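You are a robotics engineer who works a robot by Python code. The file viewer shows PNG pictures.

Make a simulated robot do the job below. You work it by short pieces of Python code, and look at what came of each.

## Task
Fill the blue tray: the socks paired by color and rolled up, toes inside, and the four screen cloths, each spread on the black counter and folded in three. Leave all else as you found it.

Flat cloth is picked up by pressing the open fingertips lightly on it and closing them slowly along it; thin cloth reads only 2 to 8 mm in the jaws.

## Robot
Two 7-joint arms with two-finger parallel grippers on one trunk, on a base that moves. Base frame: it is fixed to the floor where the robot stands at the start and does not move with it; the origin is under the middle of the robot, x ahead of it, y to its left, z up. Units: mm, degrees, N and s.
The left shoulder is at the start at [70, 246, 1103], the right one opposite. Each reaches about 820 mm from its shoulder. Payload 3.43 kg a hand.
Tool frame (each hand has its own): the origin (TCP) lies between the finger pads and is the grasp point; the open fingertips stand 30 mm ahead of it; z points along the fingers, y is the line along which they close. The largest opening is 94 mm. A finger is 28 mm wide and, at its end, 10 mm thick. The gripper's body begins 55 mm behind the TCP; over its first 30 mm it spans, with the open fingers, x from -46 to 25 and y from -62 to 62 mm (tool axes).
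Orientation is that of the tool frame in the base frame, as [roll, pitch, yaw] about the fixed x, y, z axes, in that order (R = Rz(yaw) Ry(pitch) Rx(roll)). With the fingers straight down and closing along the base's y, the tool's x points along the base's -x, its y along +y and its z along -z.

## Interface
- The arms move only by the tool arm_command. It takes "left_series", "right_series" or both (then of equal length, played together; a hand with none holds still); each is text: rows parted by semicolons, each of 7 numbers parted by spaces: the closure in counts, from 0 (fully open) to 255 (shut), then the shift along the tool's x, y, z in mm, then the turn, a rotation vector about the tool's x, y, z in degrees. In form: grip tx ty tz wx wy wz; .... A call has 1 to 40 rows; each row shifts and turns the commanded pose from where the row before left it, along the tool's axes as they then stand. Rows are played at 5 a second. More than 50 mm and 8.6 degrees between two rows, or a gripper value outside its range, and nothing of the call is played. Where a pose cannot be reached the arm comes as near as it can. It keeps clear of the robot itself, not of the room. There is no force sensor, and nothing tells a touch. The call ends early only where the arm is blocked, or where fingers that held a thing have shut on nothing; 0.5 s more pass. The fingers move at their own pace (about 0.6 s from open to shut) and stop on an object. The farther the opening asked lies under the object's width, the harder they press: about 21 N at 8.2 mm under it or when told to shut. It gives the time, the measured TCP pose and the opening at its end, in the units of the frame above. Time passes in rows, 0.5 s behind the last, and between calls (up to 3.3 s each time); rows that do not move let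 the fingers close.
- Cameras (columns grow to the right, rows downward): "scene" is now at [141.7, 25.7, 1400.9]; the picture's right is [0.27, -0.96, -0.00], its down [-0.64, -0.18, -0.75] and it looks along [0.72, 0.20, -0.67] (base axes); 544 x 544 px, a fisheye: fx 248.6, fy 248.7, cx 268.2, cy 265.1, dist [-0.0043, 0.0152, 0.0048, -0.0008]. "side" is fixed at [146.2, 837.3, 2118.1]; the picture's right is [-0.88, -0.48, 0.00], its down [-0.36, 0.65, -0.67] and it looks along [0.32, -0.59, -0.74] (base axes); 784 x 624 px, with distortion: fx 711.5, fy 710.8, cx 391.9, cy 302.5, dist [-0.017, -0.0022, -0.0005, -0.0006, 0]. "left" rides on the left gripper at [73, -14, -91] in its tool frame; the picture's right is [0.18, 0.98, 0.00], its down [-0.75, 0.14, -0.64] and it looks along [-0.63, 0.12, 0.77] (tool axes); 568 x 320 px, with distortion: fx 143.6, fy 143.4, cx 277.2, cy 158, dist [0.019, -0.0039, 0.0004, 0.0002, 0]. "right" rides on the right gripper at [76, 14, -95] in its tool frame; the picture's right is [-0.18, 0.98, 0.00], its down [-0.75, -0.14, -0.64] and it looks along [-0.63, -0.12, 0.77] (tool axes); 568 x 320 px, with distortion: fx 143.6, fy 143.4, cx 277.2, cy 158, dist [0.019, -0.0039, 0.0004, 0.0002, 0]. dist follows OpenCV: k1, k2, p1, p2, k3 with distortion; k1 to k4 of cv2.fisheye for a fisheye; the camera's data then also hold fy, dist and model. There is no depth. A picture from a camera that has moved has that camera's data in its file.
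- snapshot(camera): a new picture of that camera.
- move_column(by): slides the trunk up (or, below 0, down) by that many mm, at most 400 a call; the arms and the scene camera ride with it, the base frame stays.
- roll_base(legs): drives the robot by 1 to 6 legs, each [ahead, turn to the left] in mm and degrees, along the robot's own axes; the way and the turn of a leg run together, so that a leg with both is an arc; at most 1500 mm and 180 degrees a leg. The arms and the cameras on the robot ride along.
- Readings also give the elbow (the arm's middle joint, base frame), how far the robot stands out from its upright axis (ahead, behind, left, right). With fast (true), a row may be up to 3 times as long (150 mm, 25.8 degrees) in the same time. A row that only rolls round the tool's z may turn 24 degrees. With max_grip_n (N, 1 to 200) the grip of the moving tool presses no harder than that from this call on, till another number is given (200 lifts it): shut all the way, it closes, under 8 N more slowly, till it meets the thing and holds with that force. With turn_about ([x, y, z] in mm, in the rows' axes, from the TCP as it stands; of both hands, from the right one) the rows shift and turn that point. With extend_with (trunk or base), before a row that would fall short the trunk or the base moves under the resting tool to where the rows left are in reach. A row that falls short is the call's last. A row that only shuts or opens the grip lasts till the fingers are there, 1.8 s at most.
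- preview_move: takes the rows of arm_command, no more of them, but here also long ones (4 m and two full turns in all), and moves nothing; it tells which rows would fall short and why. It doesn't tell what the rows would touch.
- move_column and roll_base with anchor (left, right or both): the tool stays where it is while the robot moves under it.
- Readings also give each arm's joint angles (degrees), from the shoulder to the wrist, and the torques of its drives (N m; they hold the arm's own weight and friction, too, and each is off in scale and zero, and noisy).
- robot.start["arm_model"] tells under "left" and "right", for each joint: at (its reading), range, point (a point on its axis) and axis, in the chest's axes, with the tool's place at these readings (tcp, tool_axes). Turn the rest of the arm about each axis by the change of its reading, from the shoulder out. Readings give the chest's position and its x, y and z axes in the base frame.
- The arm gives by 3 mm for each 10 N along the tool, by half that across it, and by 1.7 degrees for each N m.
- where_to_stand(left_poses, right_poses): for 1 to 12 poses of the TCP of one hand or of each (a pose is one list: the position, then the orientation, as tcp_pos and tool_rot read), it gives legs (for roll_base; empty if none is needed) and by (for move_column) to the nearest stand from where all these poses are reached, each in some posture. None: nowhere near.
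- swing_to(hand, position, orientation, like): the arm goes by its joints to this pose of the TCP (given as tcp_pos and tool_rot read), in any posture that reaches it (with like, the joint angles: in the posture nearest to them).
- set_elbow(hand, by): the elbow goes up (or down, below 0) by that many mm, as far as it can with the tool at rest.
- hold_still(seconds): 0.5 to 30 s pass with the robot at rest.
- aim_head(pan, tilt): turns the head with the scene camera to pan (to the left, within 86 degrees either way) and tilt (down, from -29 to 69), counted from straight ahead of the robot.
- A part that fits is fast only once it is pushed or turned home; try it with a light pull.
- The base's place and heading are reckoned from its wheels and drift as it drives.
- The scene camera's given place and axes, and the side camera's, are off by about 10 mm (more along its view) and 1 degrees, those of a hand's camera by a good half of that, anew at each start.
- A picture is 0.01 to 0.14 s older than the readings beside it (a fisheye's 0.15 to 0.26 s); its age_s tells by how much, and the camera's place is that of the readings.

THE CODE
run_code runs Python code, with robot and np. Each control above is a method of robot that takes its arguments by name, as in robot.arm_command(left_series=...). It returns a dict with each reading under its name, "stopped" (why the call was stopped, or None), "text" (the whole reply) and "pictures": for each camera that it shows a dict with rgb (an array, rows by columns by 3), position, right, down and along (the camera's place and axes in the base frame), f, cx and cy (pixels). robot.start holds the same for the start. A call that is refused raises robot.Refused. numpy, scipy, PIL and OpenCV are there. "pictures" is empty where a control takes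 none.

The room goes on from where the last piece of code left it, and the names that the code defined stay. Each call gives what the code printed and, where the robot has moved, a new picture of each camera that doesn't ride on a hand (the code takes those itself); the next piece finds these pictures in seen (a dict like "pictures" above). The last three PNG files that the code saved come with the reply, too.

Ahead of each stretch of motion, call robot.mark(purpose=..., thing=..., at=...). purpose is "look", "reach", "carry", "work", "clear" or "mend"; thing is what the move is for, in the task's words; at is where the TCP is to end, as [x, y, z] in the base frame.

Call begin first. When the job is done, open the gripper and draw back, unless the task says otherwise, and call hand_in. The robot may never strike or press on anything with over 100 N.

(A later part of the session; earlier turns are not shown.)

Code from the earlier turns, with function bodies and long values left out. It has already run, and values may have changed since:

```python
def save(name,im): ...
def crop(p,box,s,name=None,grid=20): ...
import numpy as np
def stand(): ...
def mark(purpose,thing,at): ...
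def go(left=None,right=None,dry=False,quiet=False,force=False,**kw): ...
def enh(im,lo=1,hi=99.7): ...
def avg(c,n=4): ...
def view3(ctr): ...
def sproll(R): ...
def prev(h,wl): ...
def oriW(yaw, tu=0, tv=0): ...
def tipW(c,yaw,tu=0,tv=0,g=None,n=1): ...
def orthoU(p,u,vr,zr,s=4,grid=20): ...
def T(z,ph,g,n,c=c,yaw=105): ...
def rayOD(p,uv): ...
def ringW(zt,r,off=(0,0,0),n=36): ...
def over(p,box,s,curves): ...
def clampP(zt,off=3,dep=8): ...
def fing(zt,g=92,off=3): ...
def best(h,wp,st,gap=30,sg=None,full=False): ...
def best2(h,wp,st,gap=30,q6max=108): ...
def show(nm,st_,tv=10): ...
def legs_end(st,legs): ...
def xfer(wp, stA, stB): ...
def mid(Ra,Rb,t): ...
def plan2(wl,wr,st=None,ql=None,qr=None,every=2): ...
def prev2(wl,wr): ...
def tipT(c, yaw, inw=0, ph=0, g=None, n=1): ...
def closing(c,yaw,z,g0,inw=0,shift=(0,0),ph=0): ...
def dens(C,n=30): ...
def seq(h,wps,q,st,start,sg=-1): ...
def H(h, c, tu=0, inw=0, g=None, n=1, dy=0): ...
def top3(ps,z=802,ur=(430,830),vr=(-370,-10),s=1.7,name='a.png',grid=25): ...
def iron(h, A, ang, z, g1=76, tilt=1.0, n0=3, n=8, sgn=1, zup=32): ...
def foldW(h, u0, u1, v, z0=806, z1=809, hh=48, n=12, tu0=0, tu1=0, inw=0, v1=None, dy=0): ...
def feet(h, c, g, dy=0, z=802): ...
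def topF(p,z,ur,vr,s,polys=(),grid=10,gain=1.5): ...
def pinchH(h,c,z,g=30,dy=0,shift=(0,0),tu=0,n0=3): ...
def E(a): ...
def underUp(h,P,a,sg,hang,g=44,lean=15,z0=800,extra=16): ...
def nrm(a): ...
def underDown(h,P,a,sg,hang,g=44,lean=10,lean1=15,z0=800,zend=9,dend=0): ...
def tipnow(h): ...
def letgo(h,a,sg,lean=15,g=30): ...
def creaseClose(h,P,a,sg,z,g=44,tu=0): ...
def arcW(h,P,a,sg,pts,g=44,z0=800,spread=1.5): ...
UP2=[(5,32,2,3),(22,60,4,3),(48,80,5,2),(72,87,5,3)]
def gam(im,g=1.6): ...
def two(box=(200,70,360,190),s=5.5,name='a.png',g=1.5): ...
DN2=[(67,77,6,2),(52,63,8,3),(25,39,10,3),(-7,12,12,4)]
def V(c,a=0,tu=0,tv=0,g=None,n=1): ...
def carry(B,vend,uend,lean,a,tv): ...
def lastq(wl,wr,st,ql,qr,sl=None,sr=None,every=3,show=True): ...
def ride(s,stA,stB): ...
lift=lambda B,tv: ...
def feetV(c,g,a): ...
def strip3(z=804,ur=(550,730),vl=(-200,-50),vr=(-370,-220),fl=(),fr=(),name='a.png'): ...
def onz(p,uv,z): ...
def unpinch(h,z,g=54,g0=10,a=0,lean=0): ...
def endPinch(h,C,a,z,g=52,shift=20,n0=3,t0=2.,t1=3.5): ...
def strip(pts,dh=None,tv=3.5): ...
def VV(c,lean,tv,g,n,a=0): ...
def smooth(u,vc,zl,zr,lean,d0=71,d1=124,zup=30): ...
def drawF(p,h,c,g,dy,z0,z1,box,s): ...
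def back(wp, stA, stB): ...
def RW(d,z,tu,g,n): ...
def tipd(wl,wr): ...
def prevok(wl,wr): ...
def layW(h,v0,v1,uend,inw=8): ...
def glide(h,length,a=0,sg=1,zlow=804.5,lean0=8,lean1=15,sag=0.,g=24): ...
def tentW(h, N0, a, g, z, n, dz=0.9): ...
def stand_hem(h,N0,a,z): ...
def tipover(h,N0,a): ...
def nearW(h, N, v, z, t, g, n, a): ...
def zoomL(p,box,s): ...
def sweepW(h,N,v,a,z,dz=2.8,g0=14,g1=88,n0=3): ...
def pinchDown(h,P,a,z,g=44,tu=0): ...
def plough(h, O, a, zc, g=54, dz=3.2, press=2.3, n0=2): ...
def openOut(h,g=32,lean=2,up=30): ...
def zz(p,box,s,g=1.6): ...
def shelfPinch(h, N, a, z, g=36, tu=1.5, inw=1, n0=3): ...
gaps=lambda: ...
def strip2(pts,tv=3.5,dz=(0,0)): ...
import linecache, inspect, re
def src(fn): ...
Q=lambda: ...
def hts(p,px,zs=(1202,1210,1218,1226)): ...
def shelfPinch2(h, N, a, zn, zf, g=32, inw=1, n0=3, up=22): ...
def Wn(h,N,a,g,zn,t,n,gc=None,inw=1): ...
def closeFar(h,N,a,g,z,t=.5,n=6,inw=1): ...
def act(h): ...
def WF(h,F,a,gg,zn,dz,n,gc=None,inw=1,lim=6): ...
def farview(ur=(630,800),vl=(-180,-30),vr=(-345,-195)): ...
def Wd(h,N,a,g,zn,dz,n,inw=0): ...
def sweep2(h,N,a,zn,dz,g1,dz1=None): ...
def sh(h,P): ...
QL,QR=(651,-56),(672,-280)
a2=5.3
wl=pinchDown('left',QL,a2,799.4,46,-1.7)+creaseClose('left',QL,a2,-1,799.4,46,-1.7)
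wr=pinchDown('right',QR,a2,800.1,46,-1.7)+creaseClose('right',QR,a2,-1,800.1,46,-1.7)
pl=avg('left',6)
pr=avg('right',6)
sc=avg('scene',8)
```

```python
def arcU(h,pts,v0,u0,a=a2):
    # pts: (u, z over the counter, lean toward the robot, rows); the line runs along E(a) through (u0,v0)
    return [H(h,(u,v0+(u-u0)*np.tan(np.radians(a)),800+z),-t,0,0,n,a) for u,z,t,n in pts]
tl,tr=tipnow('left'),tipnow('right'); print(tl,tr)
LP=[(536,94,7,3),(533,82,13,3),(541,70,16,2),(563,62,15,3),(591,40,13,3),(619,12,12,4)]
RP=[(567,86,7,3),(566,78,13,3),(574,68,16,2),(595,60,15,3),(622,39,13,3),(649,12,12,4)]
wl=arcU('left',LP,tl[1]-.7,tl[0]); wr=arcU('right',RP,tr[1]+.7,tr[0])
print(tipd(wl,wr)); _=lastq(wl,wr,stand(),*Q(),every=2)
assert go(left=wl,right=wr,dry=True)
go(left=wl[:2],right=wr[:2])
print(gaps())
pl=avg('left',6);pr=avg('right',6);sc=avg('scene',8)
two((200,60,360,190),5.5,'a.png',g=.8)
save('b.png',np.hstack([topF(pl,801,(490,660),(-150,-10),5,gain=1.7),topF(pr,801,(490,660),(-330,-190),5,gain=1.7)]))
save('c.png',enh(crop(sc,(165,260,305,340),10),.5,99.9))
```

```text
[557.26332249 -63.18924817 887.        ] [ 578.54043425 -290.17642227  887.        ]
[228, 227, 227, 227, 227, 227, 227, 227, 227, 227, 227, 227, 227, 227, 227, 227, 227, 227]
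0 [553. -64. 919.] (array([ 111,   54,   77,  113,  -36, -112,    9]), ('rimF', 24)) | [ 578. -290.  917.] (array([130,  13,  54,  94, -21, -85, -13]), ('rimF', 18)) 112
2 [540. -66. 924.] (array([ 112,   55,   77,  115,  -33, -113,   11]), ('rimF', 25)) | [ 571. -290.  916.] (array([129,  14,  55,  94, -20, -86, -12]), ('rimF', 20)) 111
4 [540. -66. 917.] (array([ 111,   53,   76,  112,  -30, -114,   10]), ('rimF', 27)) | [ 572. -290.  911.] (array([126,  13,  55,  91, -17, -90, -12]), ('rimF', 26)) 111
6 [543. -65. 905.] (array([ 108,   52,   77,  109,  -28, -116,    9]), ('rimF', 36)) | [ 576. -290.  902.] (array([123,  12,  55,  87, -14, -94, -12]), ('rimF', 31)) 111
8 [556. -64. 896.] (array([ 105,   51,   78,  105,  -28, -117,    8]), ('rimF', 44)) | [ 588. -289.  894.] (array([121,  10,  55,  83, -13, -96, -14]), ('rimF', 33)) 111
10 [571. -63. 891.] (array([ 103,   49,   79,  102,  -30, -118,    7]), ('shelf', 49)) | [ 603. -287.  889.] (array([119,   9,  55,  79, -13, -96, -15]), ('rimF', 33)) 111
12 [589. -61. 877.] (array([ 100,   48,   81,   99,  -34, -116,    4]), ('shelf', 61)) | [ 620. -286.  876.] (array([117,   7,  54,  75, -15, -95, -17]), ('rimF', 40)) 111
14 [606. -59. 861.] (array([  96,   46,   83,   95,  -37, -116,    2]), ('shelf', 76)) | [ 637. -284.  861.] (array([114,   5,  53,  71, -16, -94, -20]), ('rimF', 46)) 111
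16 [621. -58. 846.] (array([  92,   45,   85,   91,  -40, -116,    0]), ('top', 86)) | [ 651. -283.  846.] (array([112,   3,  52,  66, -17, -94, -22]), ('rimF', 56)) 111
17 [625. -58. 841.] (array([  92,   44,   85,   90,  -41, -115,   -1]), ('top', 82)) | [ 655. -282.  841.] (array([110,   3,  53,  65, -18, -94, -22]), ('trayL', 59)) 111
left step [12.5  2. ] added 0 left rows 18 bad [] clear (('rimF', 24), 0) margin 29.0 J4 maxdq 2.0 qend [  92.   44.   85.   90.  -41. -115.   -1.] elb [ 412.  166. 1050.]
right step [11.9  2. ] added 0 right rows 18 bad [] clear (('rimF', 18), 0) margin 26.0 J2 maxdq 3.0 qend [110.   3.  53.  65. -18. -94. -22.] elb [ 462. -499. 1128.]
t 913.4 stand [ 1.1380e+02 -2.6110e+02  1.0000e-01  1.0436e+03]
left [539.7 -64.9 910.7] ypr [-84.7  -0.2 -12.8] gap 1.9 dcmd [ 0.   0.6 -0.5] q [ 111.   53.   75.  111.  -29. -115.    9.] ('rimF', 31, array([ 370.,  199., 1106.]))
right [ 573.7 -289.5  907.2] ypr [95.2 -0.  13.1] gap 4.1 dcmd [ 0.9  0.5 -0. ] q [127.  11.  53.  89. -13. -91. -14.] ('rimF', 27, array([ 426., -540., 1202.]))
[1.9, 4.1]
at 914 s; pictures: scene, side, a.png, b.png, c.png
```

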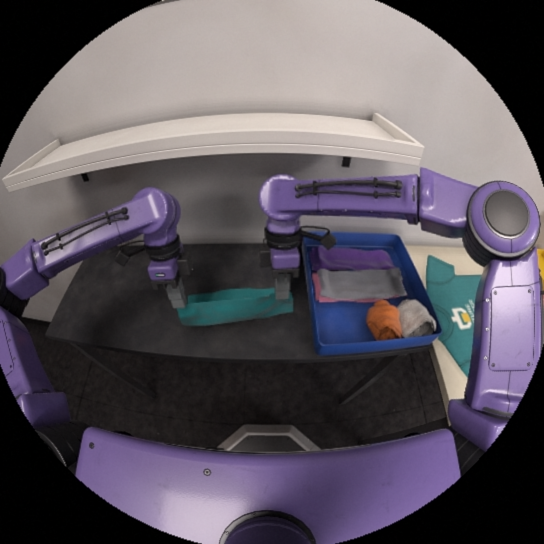

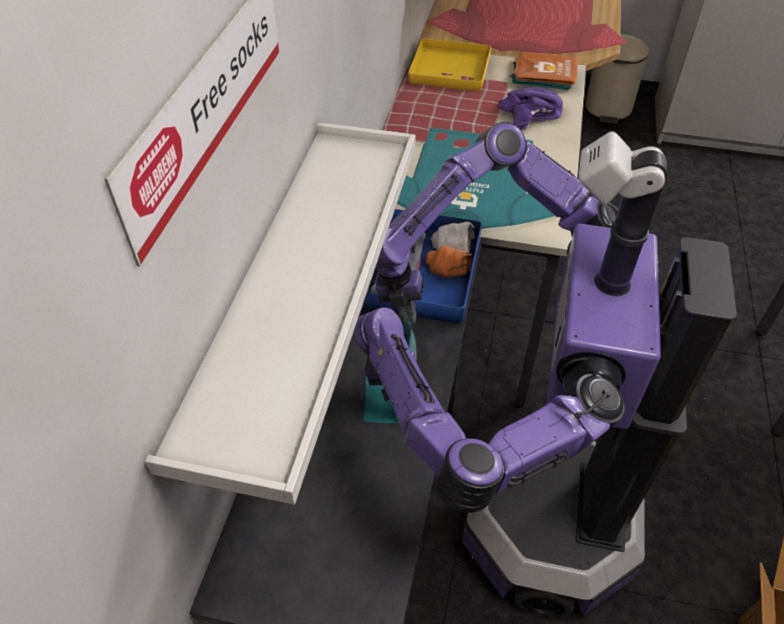

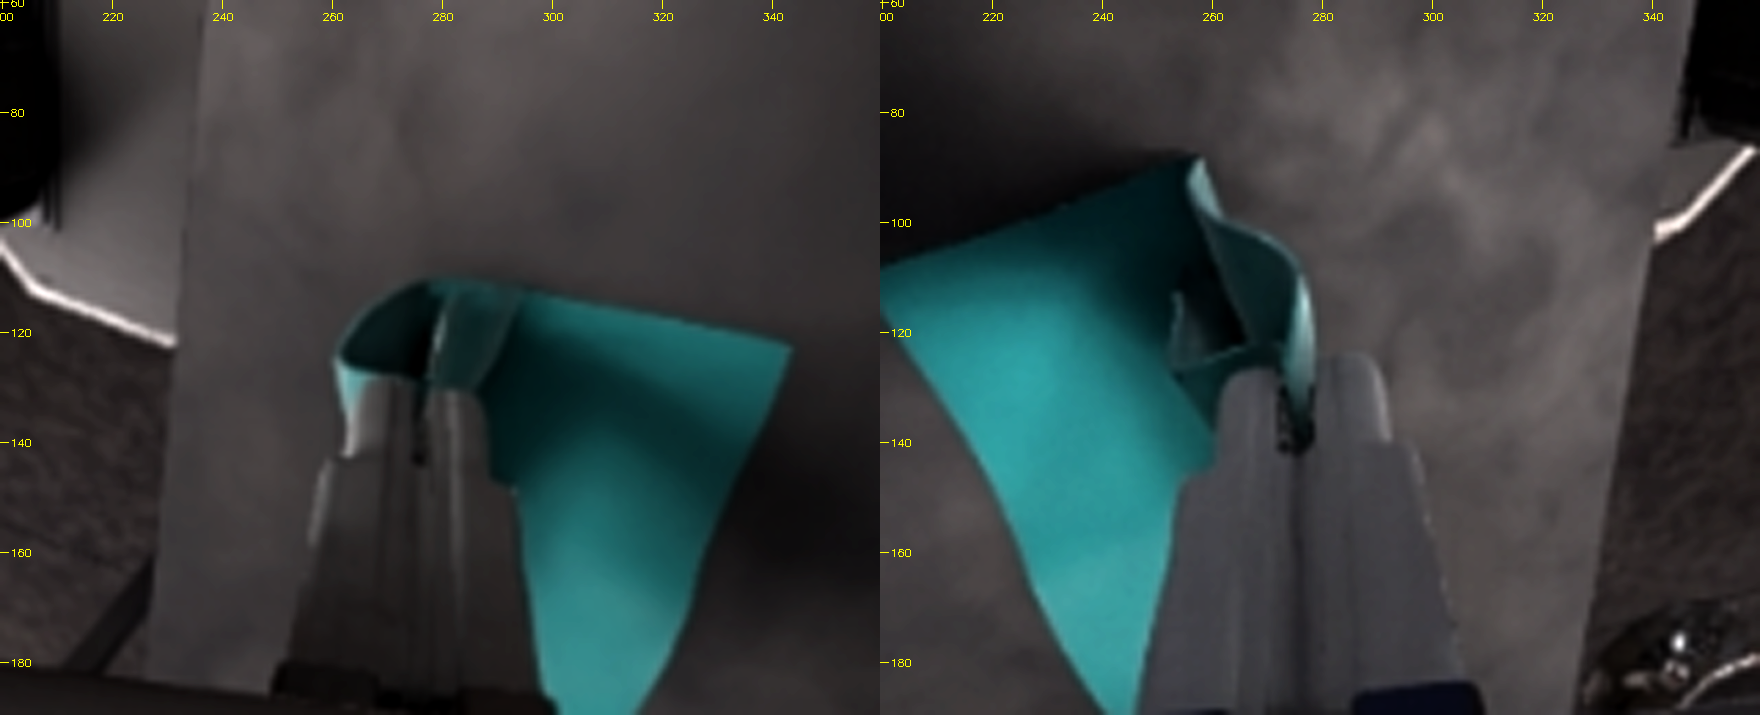

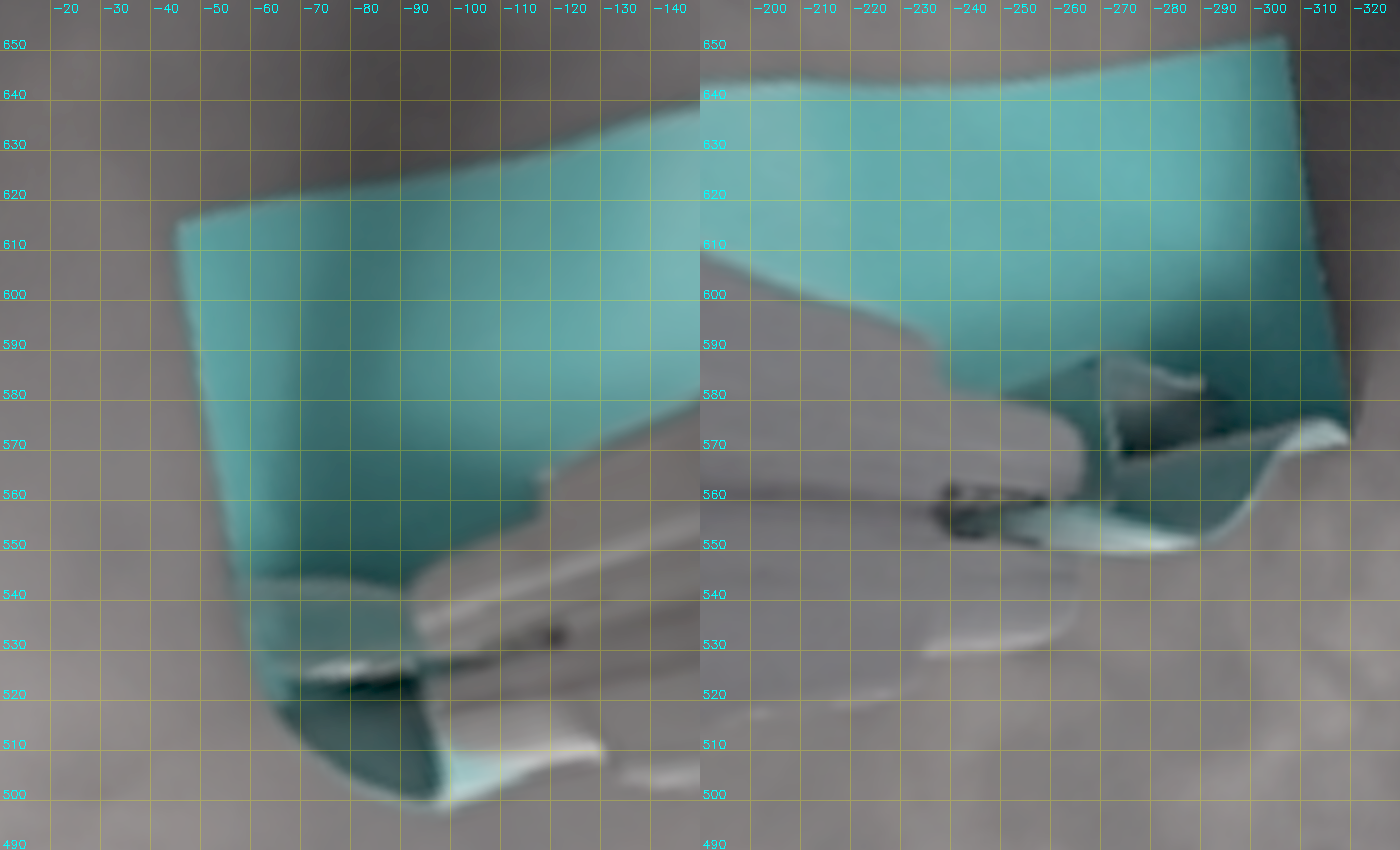

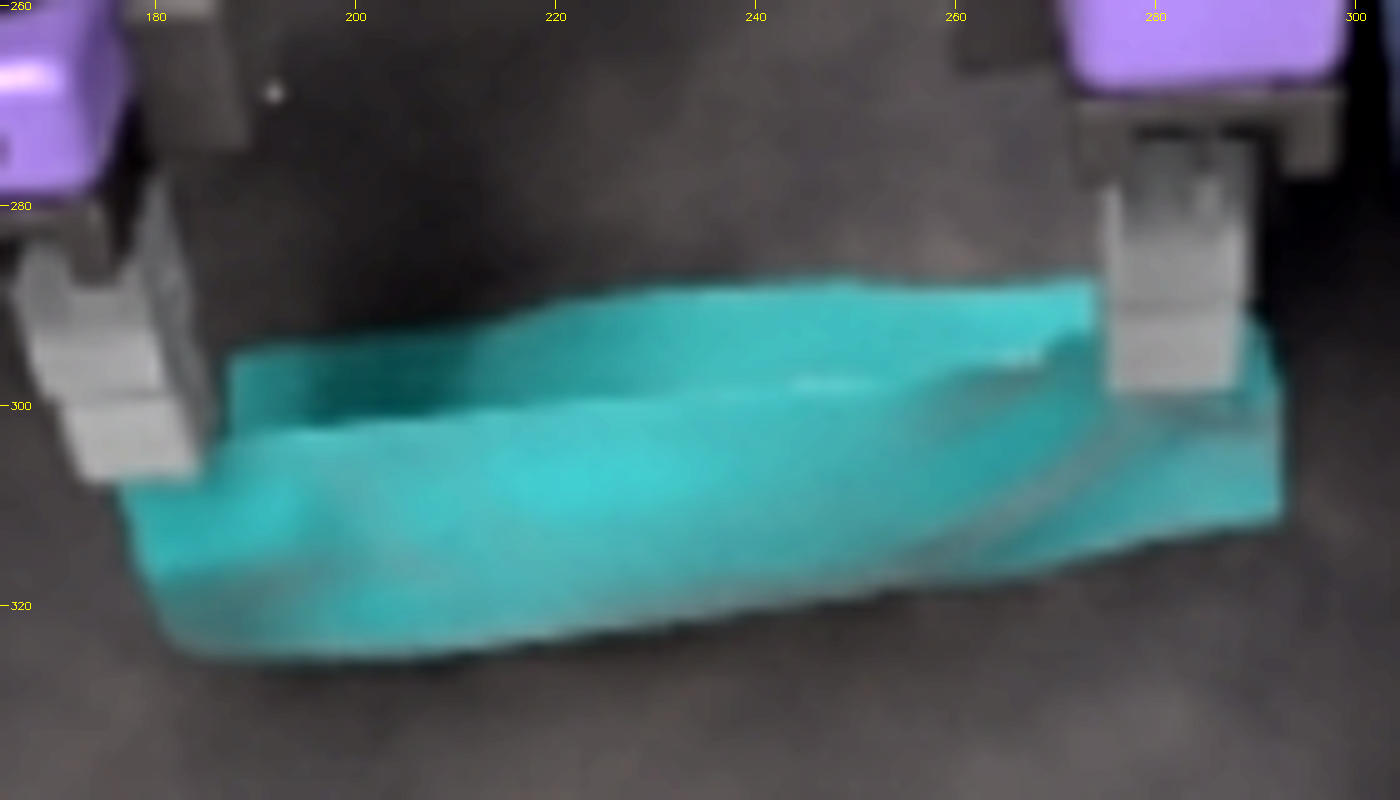

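```python
LP2=[(536,70,16,2),(559,62,15,3),(588,40,13,3),(618,12,12,4)]
RP2=[(570,67,16,2),(592,59,15,3),(620,39,13,3),(648,12,12,4)]
wl=arcU('left',LP2,tl[1]-.7,tl[0]); wr=arcU('right',RP2,tr[1]+.7,tr[0])
assert go(left=wl,right=wr,dry=True)
go(left=wl,right=wr)
print(gaps())
pl=avg('left',6);pr=avg('right',6);sc=avg('scene',8)
two((180,70,370,190),4.8,'a.png',g=.9)
save('b.png',np.hstack([topF(pl,804,(505,675),(-160,-20),5,gain=1.3),topF(pr,804,(505,675),(-335,-195),5,gain=1.3)]))
save('c.png',enh(crop(sc,(165,260,305,340),10),.5,99.9))
```

```text
left step [12.7  1.5] added 0 left rows 12 bad [] clear (('rimF', 36), 0) margin 35.0 J4 maxdq 2.0 qend [  96.   44.   79.   91.  -40. -111.   -3.] elb [ 412.  165. 1063.]
right step [11.9  1.5] added 0 right rows 12 bad [] clear (('rimF', 30), 0) margin 25.0 J2 maxdq 3.0 qend [112.   2.  50.  65. -15. -92. -23.] elb [ 460. -495. 1135.]
t 916.7 stand [ 1.1340e+02 -2.6090e+02  1.0000e-01  1.0443e+03]
left [623.5 -56.8 841.3] ypr [-84.8  -0.1 -12. ] gap 1.9 dcmd [-0.7  0.8 -0. ] q [  99.   44.   76.   91.  -40. -109.   -5.] ('top', 82, array([ 411.,  164., 1072.]))
right [ 654.2 -281.8  842.2] ypr [95.3 -0.3 12. ] gap 4.1 dcmd [0.  0.6 0.9] q [112.   2.  51.  65. -16. -93. -23.] ('rimF', 57, array([ 460., -495., 1134.]))
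[1.9, 4.1]
at 917 s; pictures: scene, side, a.png, b.png, c.png
```

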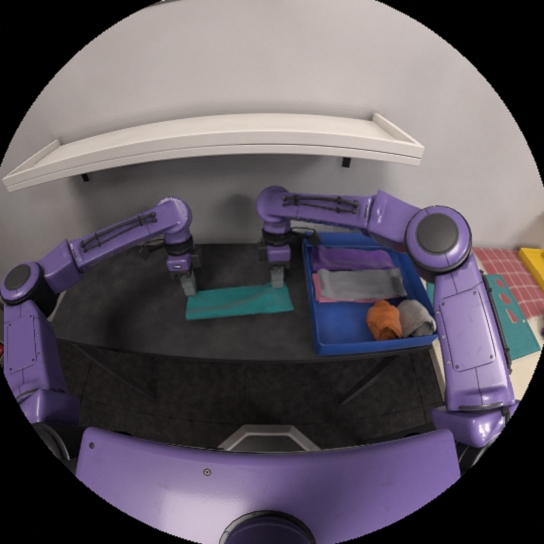

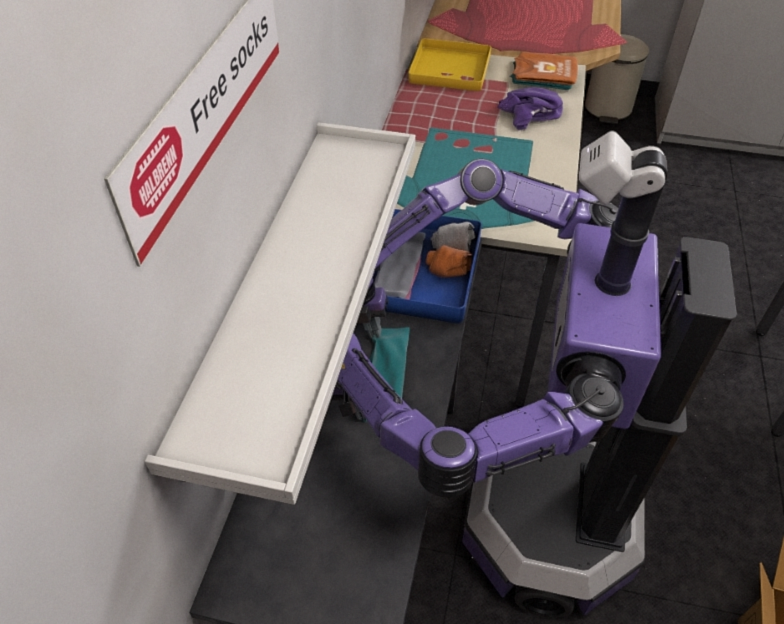

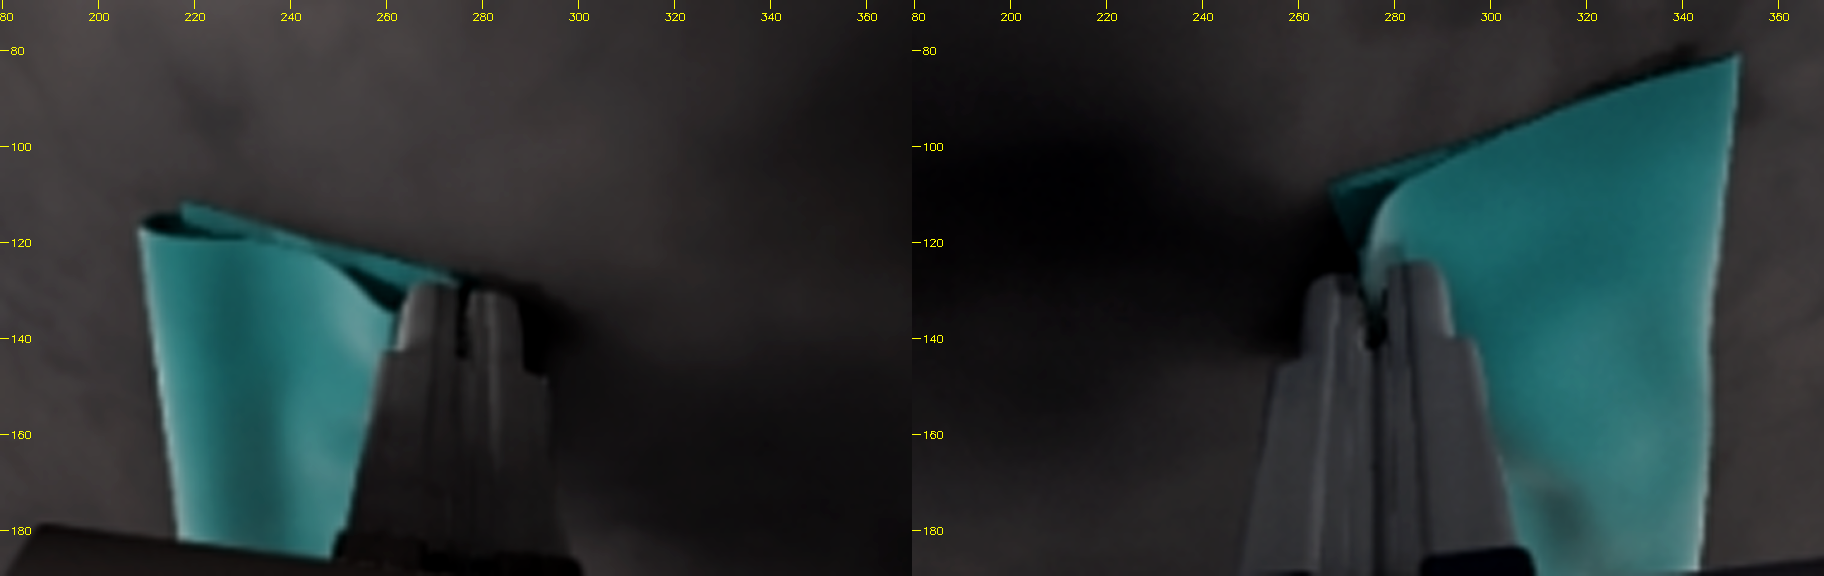

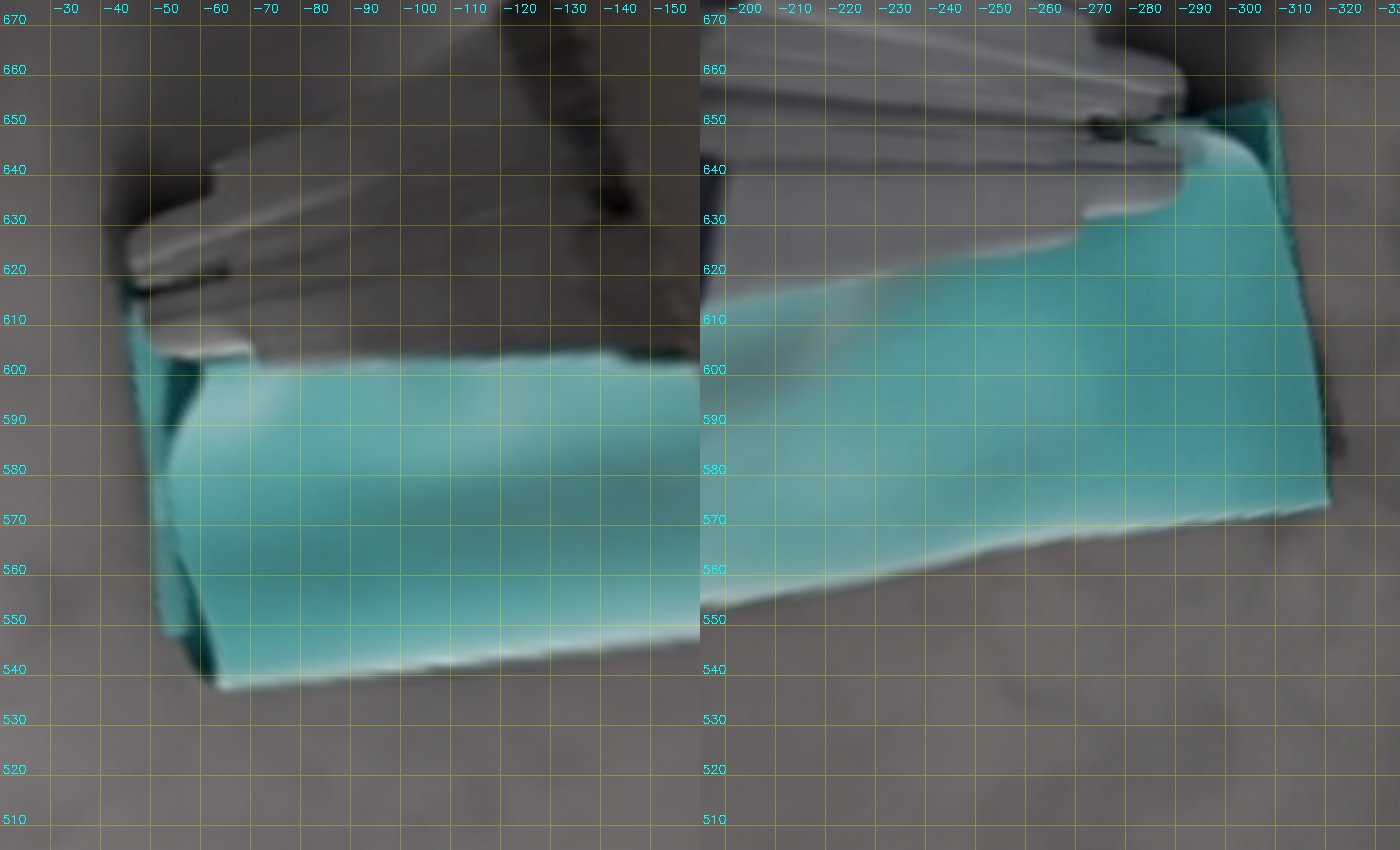

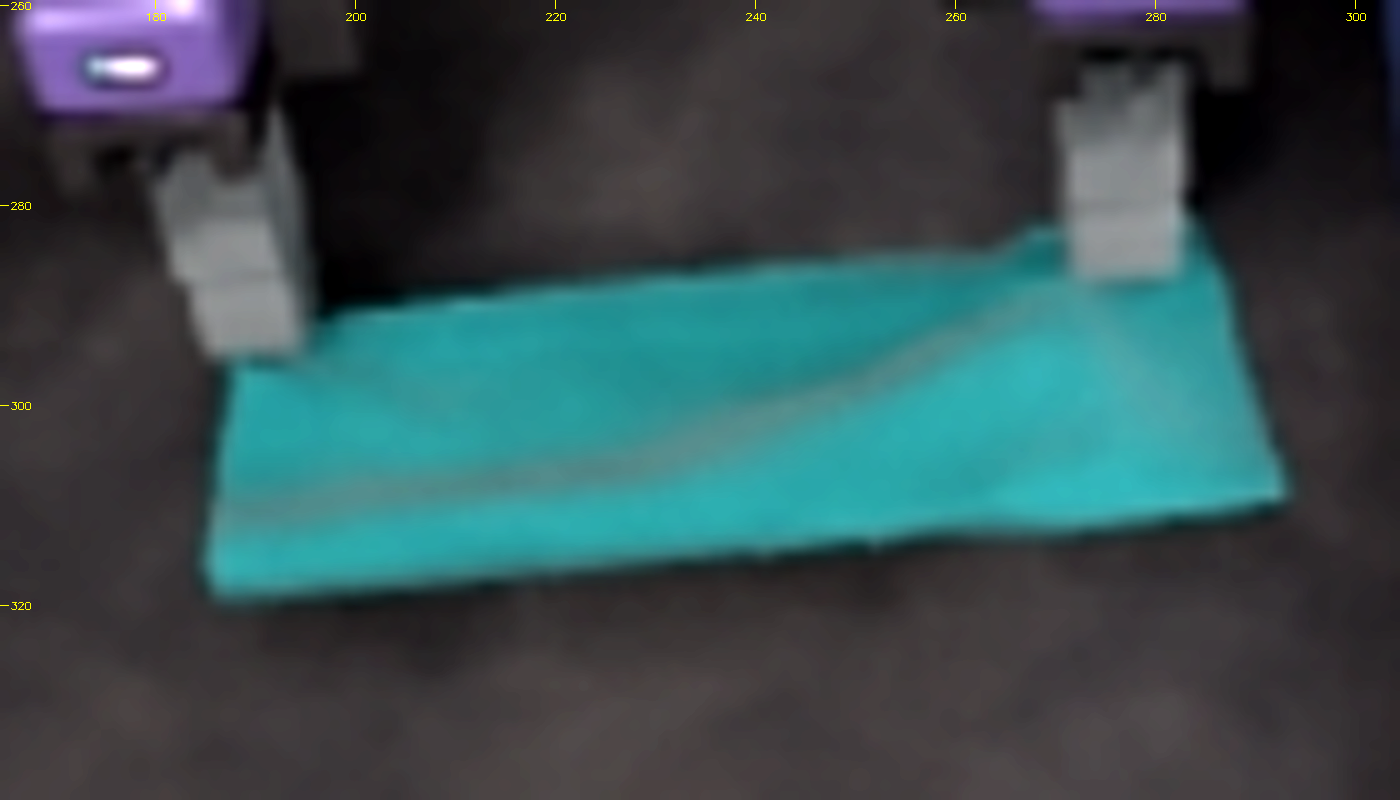

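```python
a3=7.; CL,CR=(590,-72),(617,-293)
wl=letgo('left',a2,-1,12)+[V((614,-66,846),-42,0,-1,48,4),V((*CL,832),a3,0,-3,56,5)]
wr=letgo('right',a2,-1,12)+[V((642,-288,846),52,0,1,48,4),V((*CR,832),a3,0,3,54,5)]
assert go(left=wl,right=wr,dry=True) and prevok(wl,wr)
mark('reach','folded teal screen cloth',(603,-182,862))
go(left=wl,right=wr)
pl=avg('left',6);pr=avg('right',6);sc=avg('scene',8)
save('a.png',np.hstack([topF(pl,804,(515,675),(-160,-10),5.5,feetV(CL,56,a3),gain=1.3),topF(pr,804,(540,700),(-375,-205),5.5,feetV(CR,54,a3),gain=1.3)]))
two((190,60,370,190),5,'b.png',g=1.0)
save('c.png',enh(crop(sc,(165,260,305,340),10),.5,99.9))
```

```text
left step [14.2  5.3] added 9 left rows 25 bad [] clear (('shelf', 57), 12) margin 34.0 J4 maxdq 6.0 qend [109.  51.  69. 110. -51. -93.  90.] elb [ 377.  194. 1101.]
right step [14.2  5.4] added 9 right rows 25 bad [] clear (('trayL', 20), 24) margin 21.0 J2 maxdq 5.0 qend [137.  -2.  31.  92.  -6. -58.  48.] elb [ 399. -479. 1238.]
every row is in reach
t 922.5 stand [ 1.1360e+02 -2.6110e+02  1.0000e-01  1.0441e+03]
left [589.8 -69.7 861. ] ypr [ 7.  -0.5 -3. ] gap 56.7 dcmd [-0.2  0.7 -1. ] q [115.  50.  62. 110. -50. -89.  87.] ('rimF', 74, array([ 376.,  190., 1118.]))
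right [ 617.3 -294.3  861.9] ypr [6.9 0.5 2.9] gap 54.0 dcmd [ 0.3  0.3 -0.1] q [136.  -2.  32.  92.  -8. -58.  50.] ('trayL', 21, array([ 401., -483., 1237.]))
at 923 s; pictures: scene, side, a.png, b.png, c.png
```

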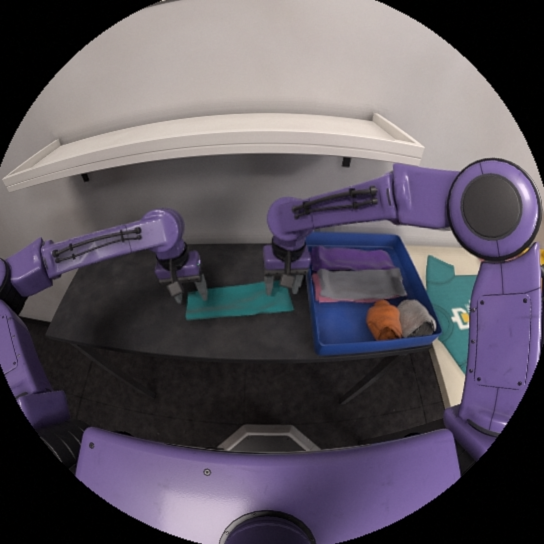

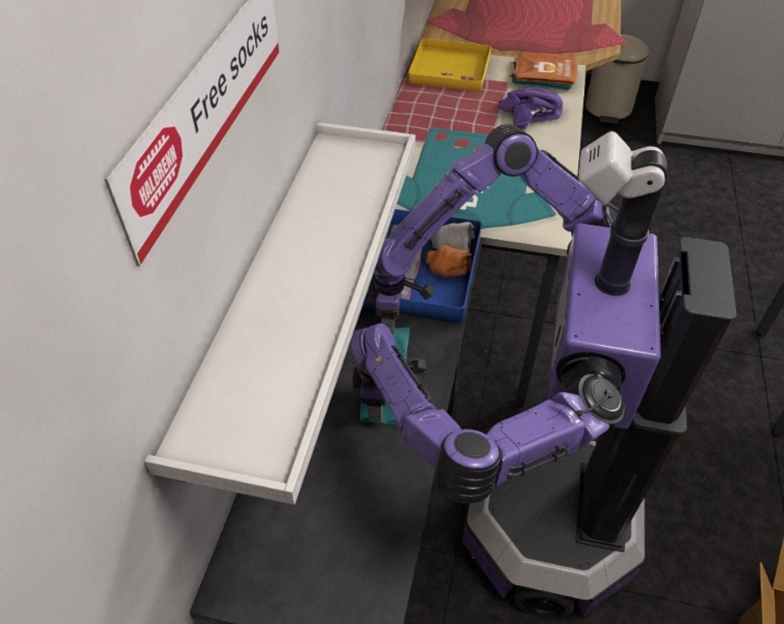

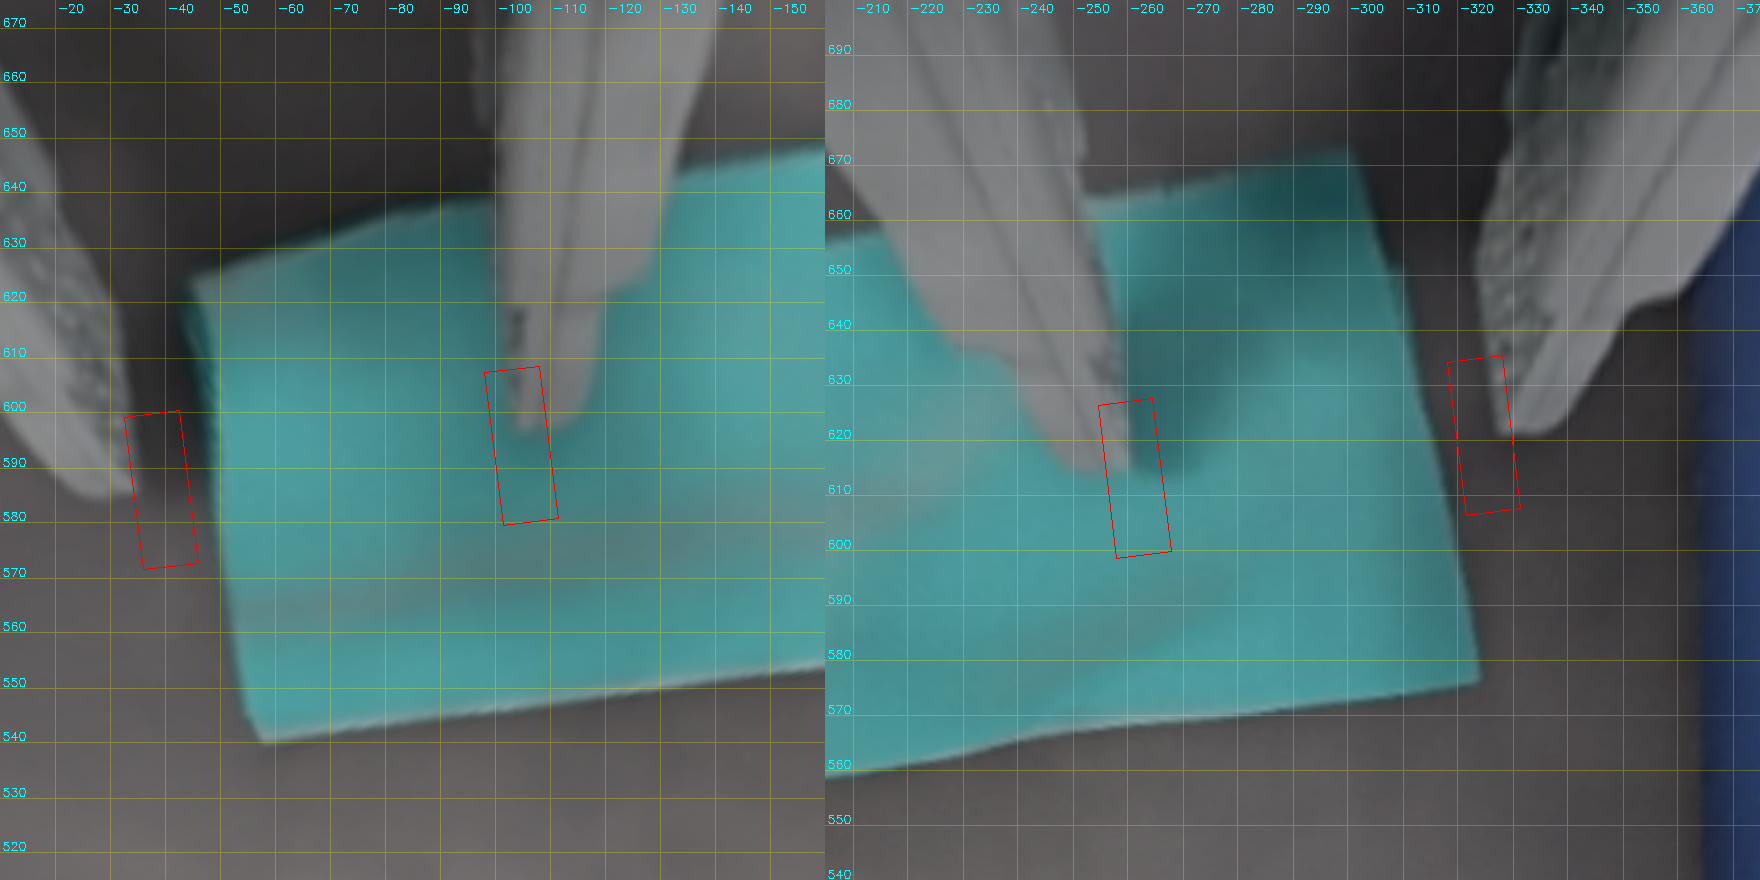

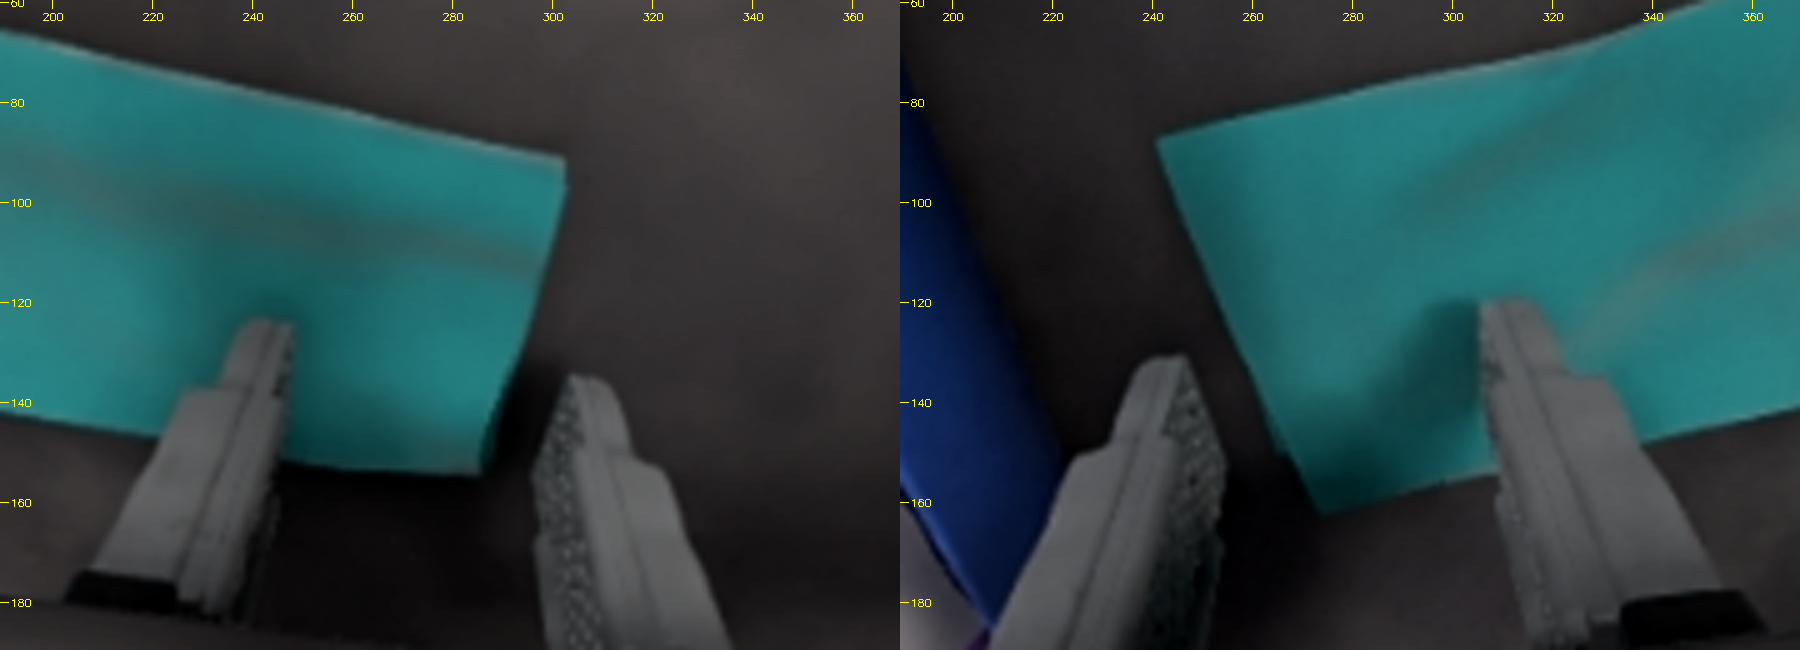

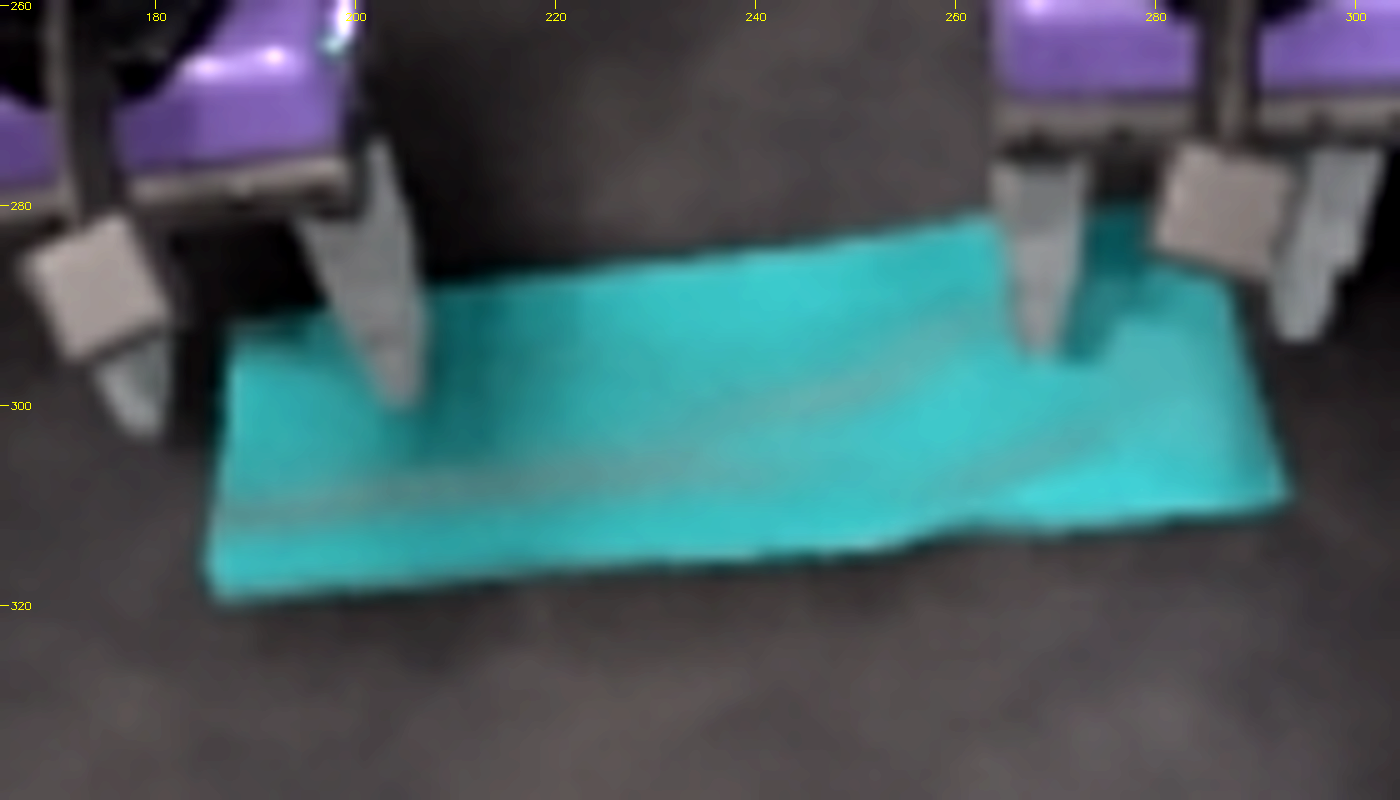

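```python
a3=8.
wl=plough('left',(584,-44.5),a3,798.7,55,dz=3.2); wr=plough('right',(622,-321),a3,799.4,54,dz=3.6)
assert go(left=wl,right=wr,dry=True)
go(left=wl,right=wr)
print(gaps())
pl=avg('left');pr=avg('right');sc=avg('scene',8)
two((200,60,360,190),5.5,'b.png',g=1.0)
save('c.png',enh(crop(sc,(165,260,305,340),10),.5,99.9))
```

```text
left step [10.8  0.5] added 0 left rows 18 bad [] clear (('top', 76), 12) margin 34.0 J4 maxdq 2.0 qend [110.  48.  63. 109. -54. -82.  87.] elb [ 389.  182. 1104.]
right step [10.4  0.5] added 0 right rows 18 bad [] clear (('trayL', 18), 1) margin 20.0 J2 maxdq 2.0 qend [131.  -2.  33.  91. -11. -53.  48.] elb [ 417. -480. 1217.]
t 926.2 stand [ 1.1230e+02 -2.6120e+02  1.0000e-01  1.0443e+03]
left [590.1 -91.6 831.6] ypr [ 8.2 -0.5 -5.9] gap 10.0 dcmd [-1.   0.3  2.2] q [110.  48.  63. 109. -54. -82.  88.] ('top', 79, array([ 387.,  183., 1104.]))
right [ 615.6 -274.9  832.8] ypr [7.9 1.  6. ] gap 7.6 dcmd [ 0.6 -0.3  2.7] q [132.  -2.  33.  91. -11. -53.  48.] ('trayL', 27, array([ 415., -480., 1218.]))
[10.0, 7.6]
at 926 s; pictures: scene, side, b.png, c.png
```

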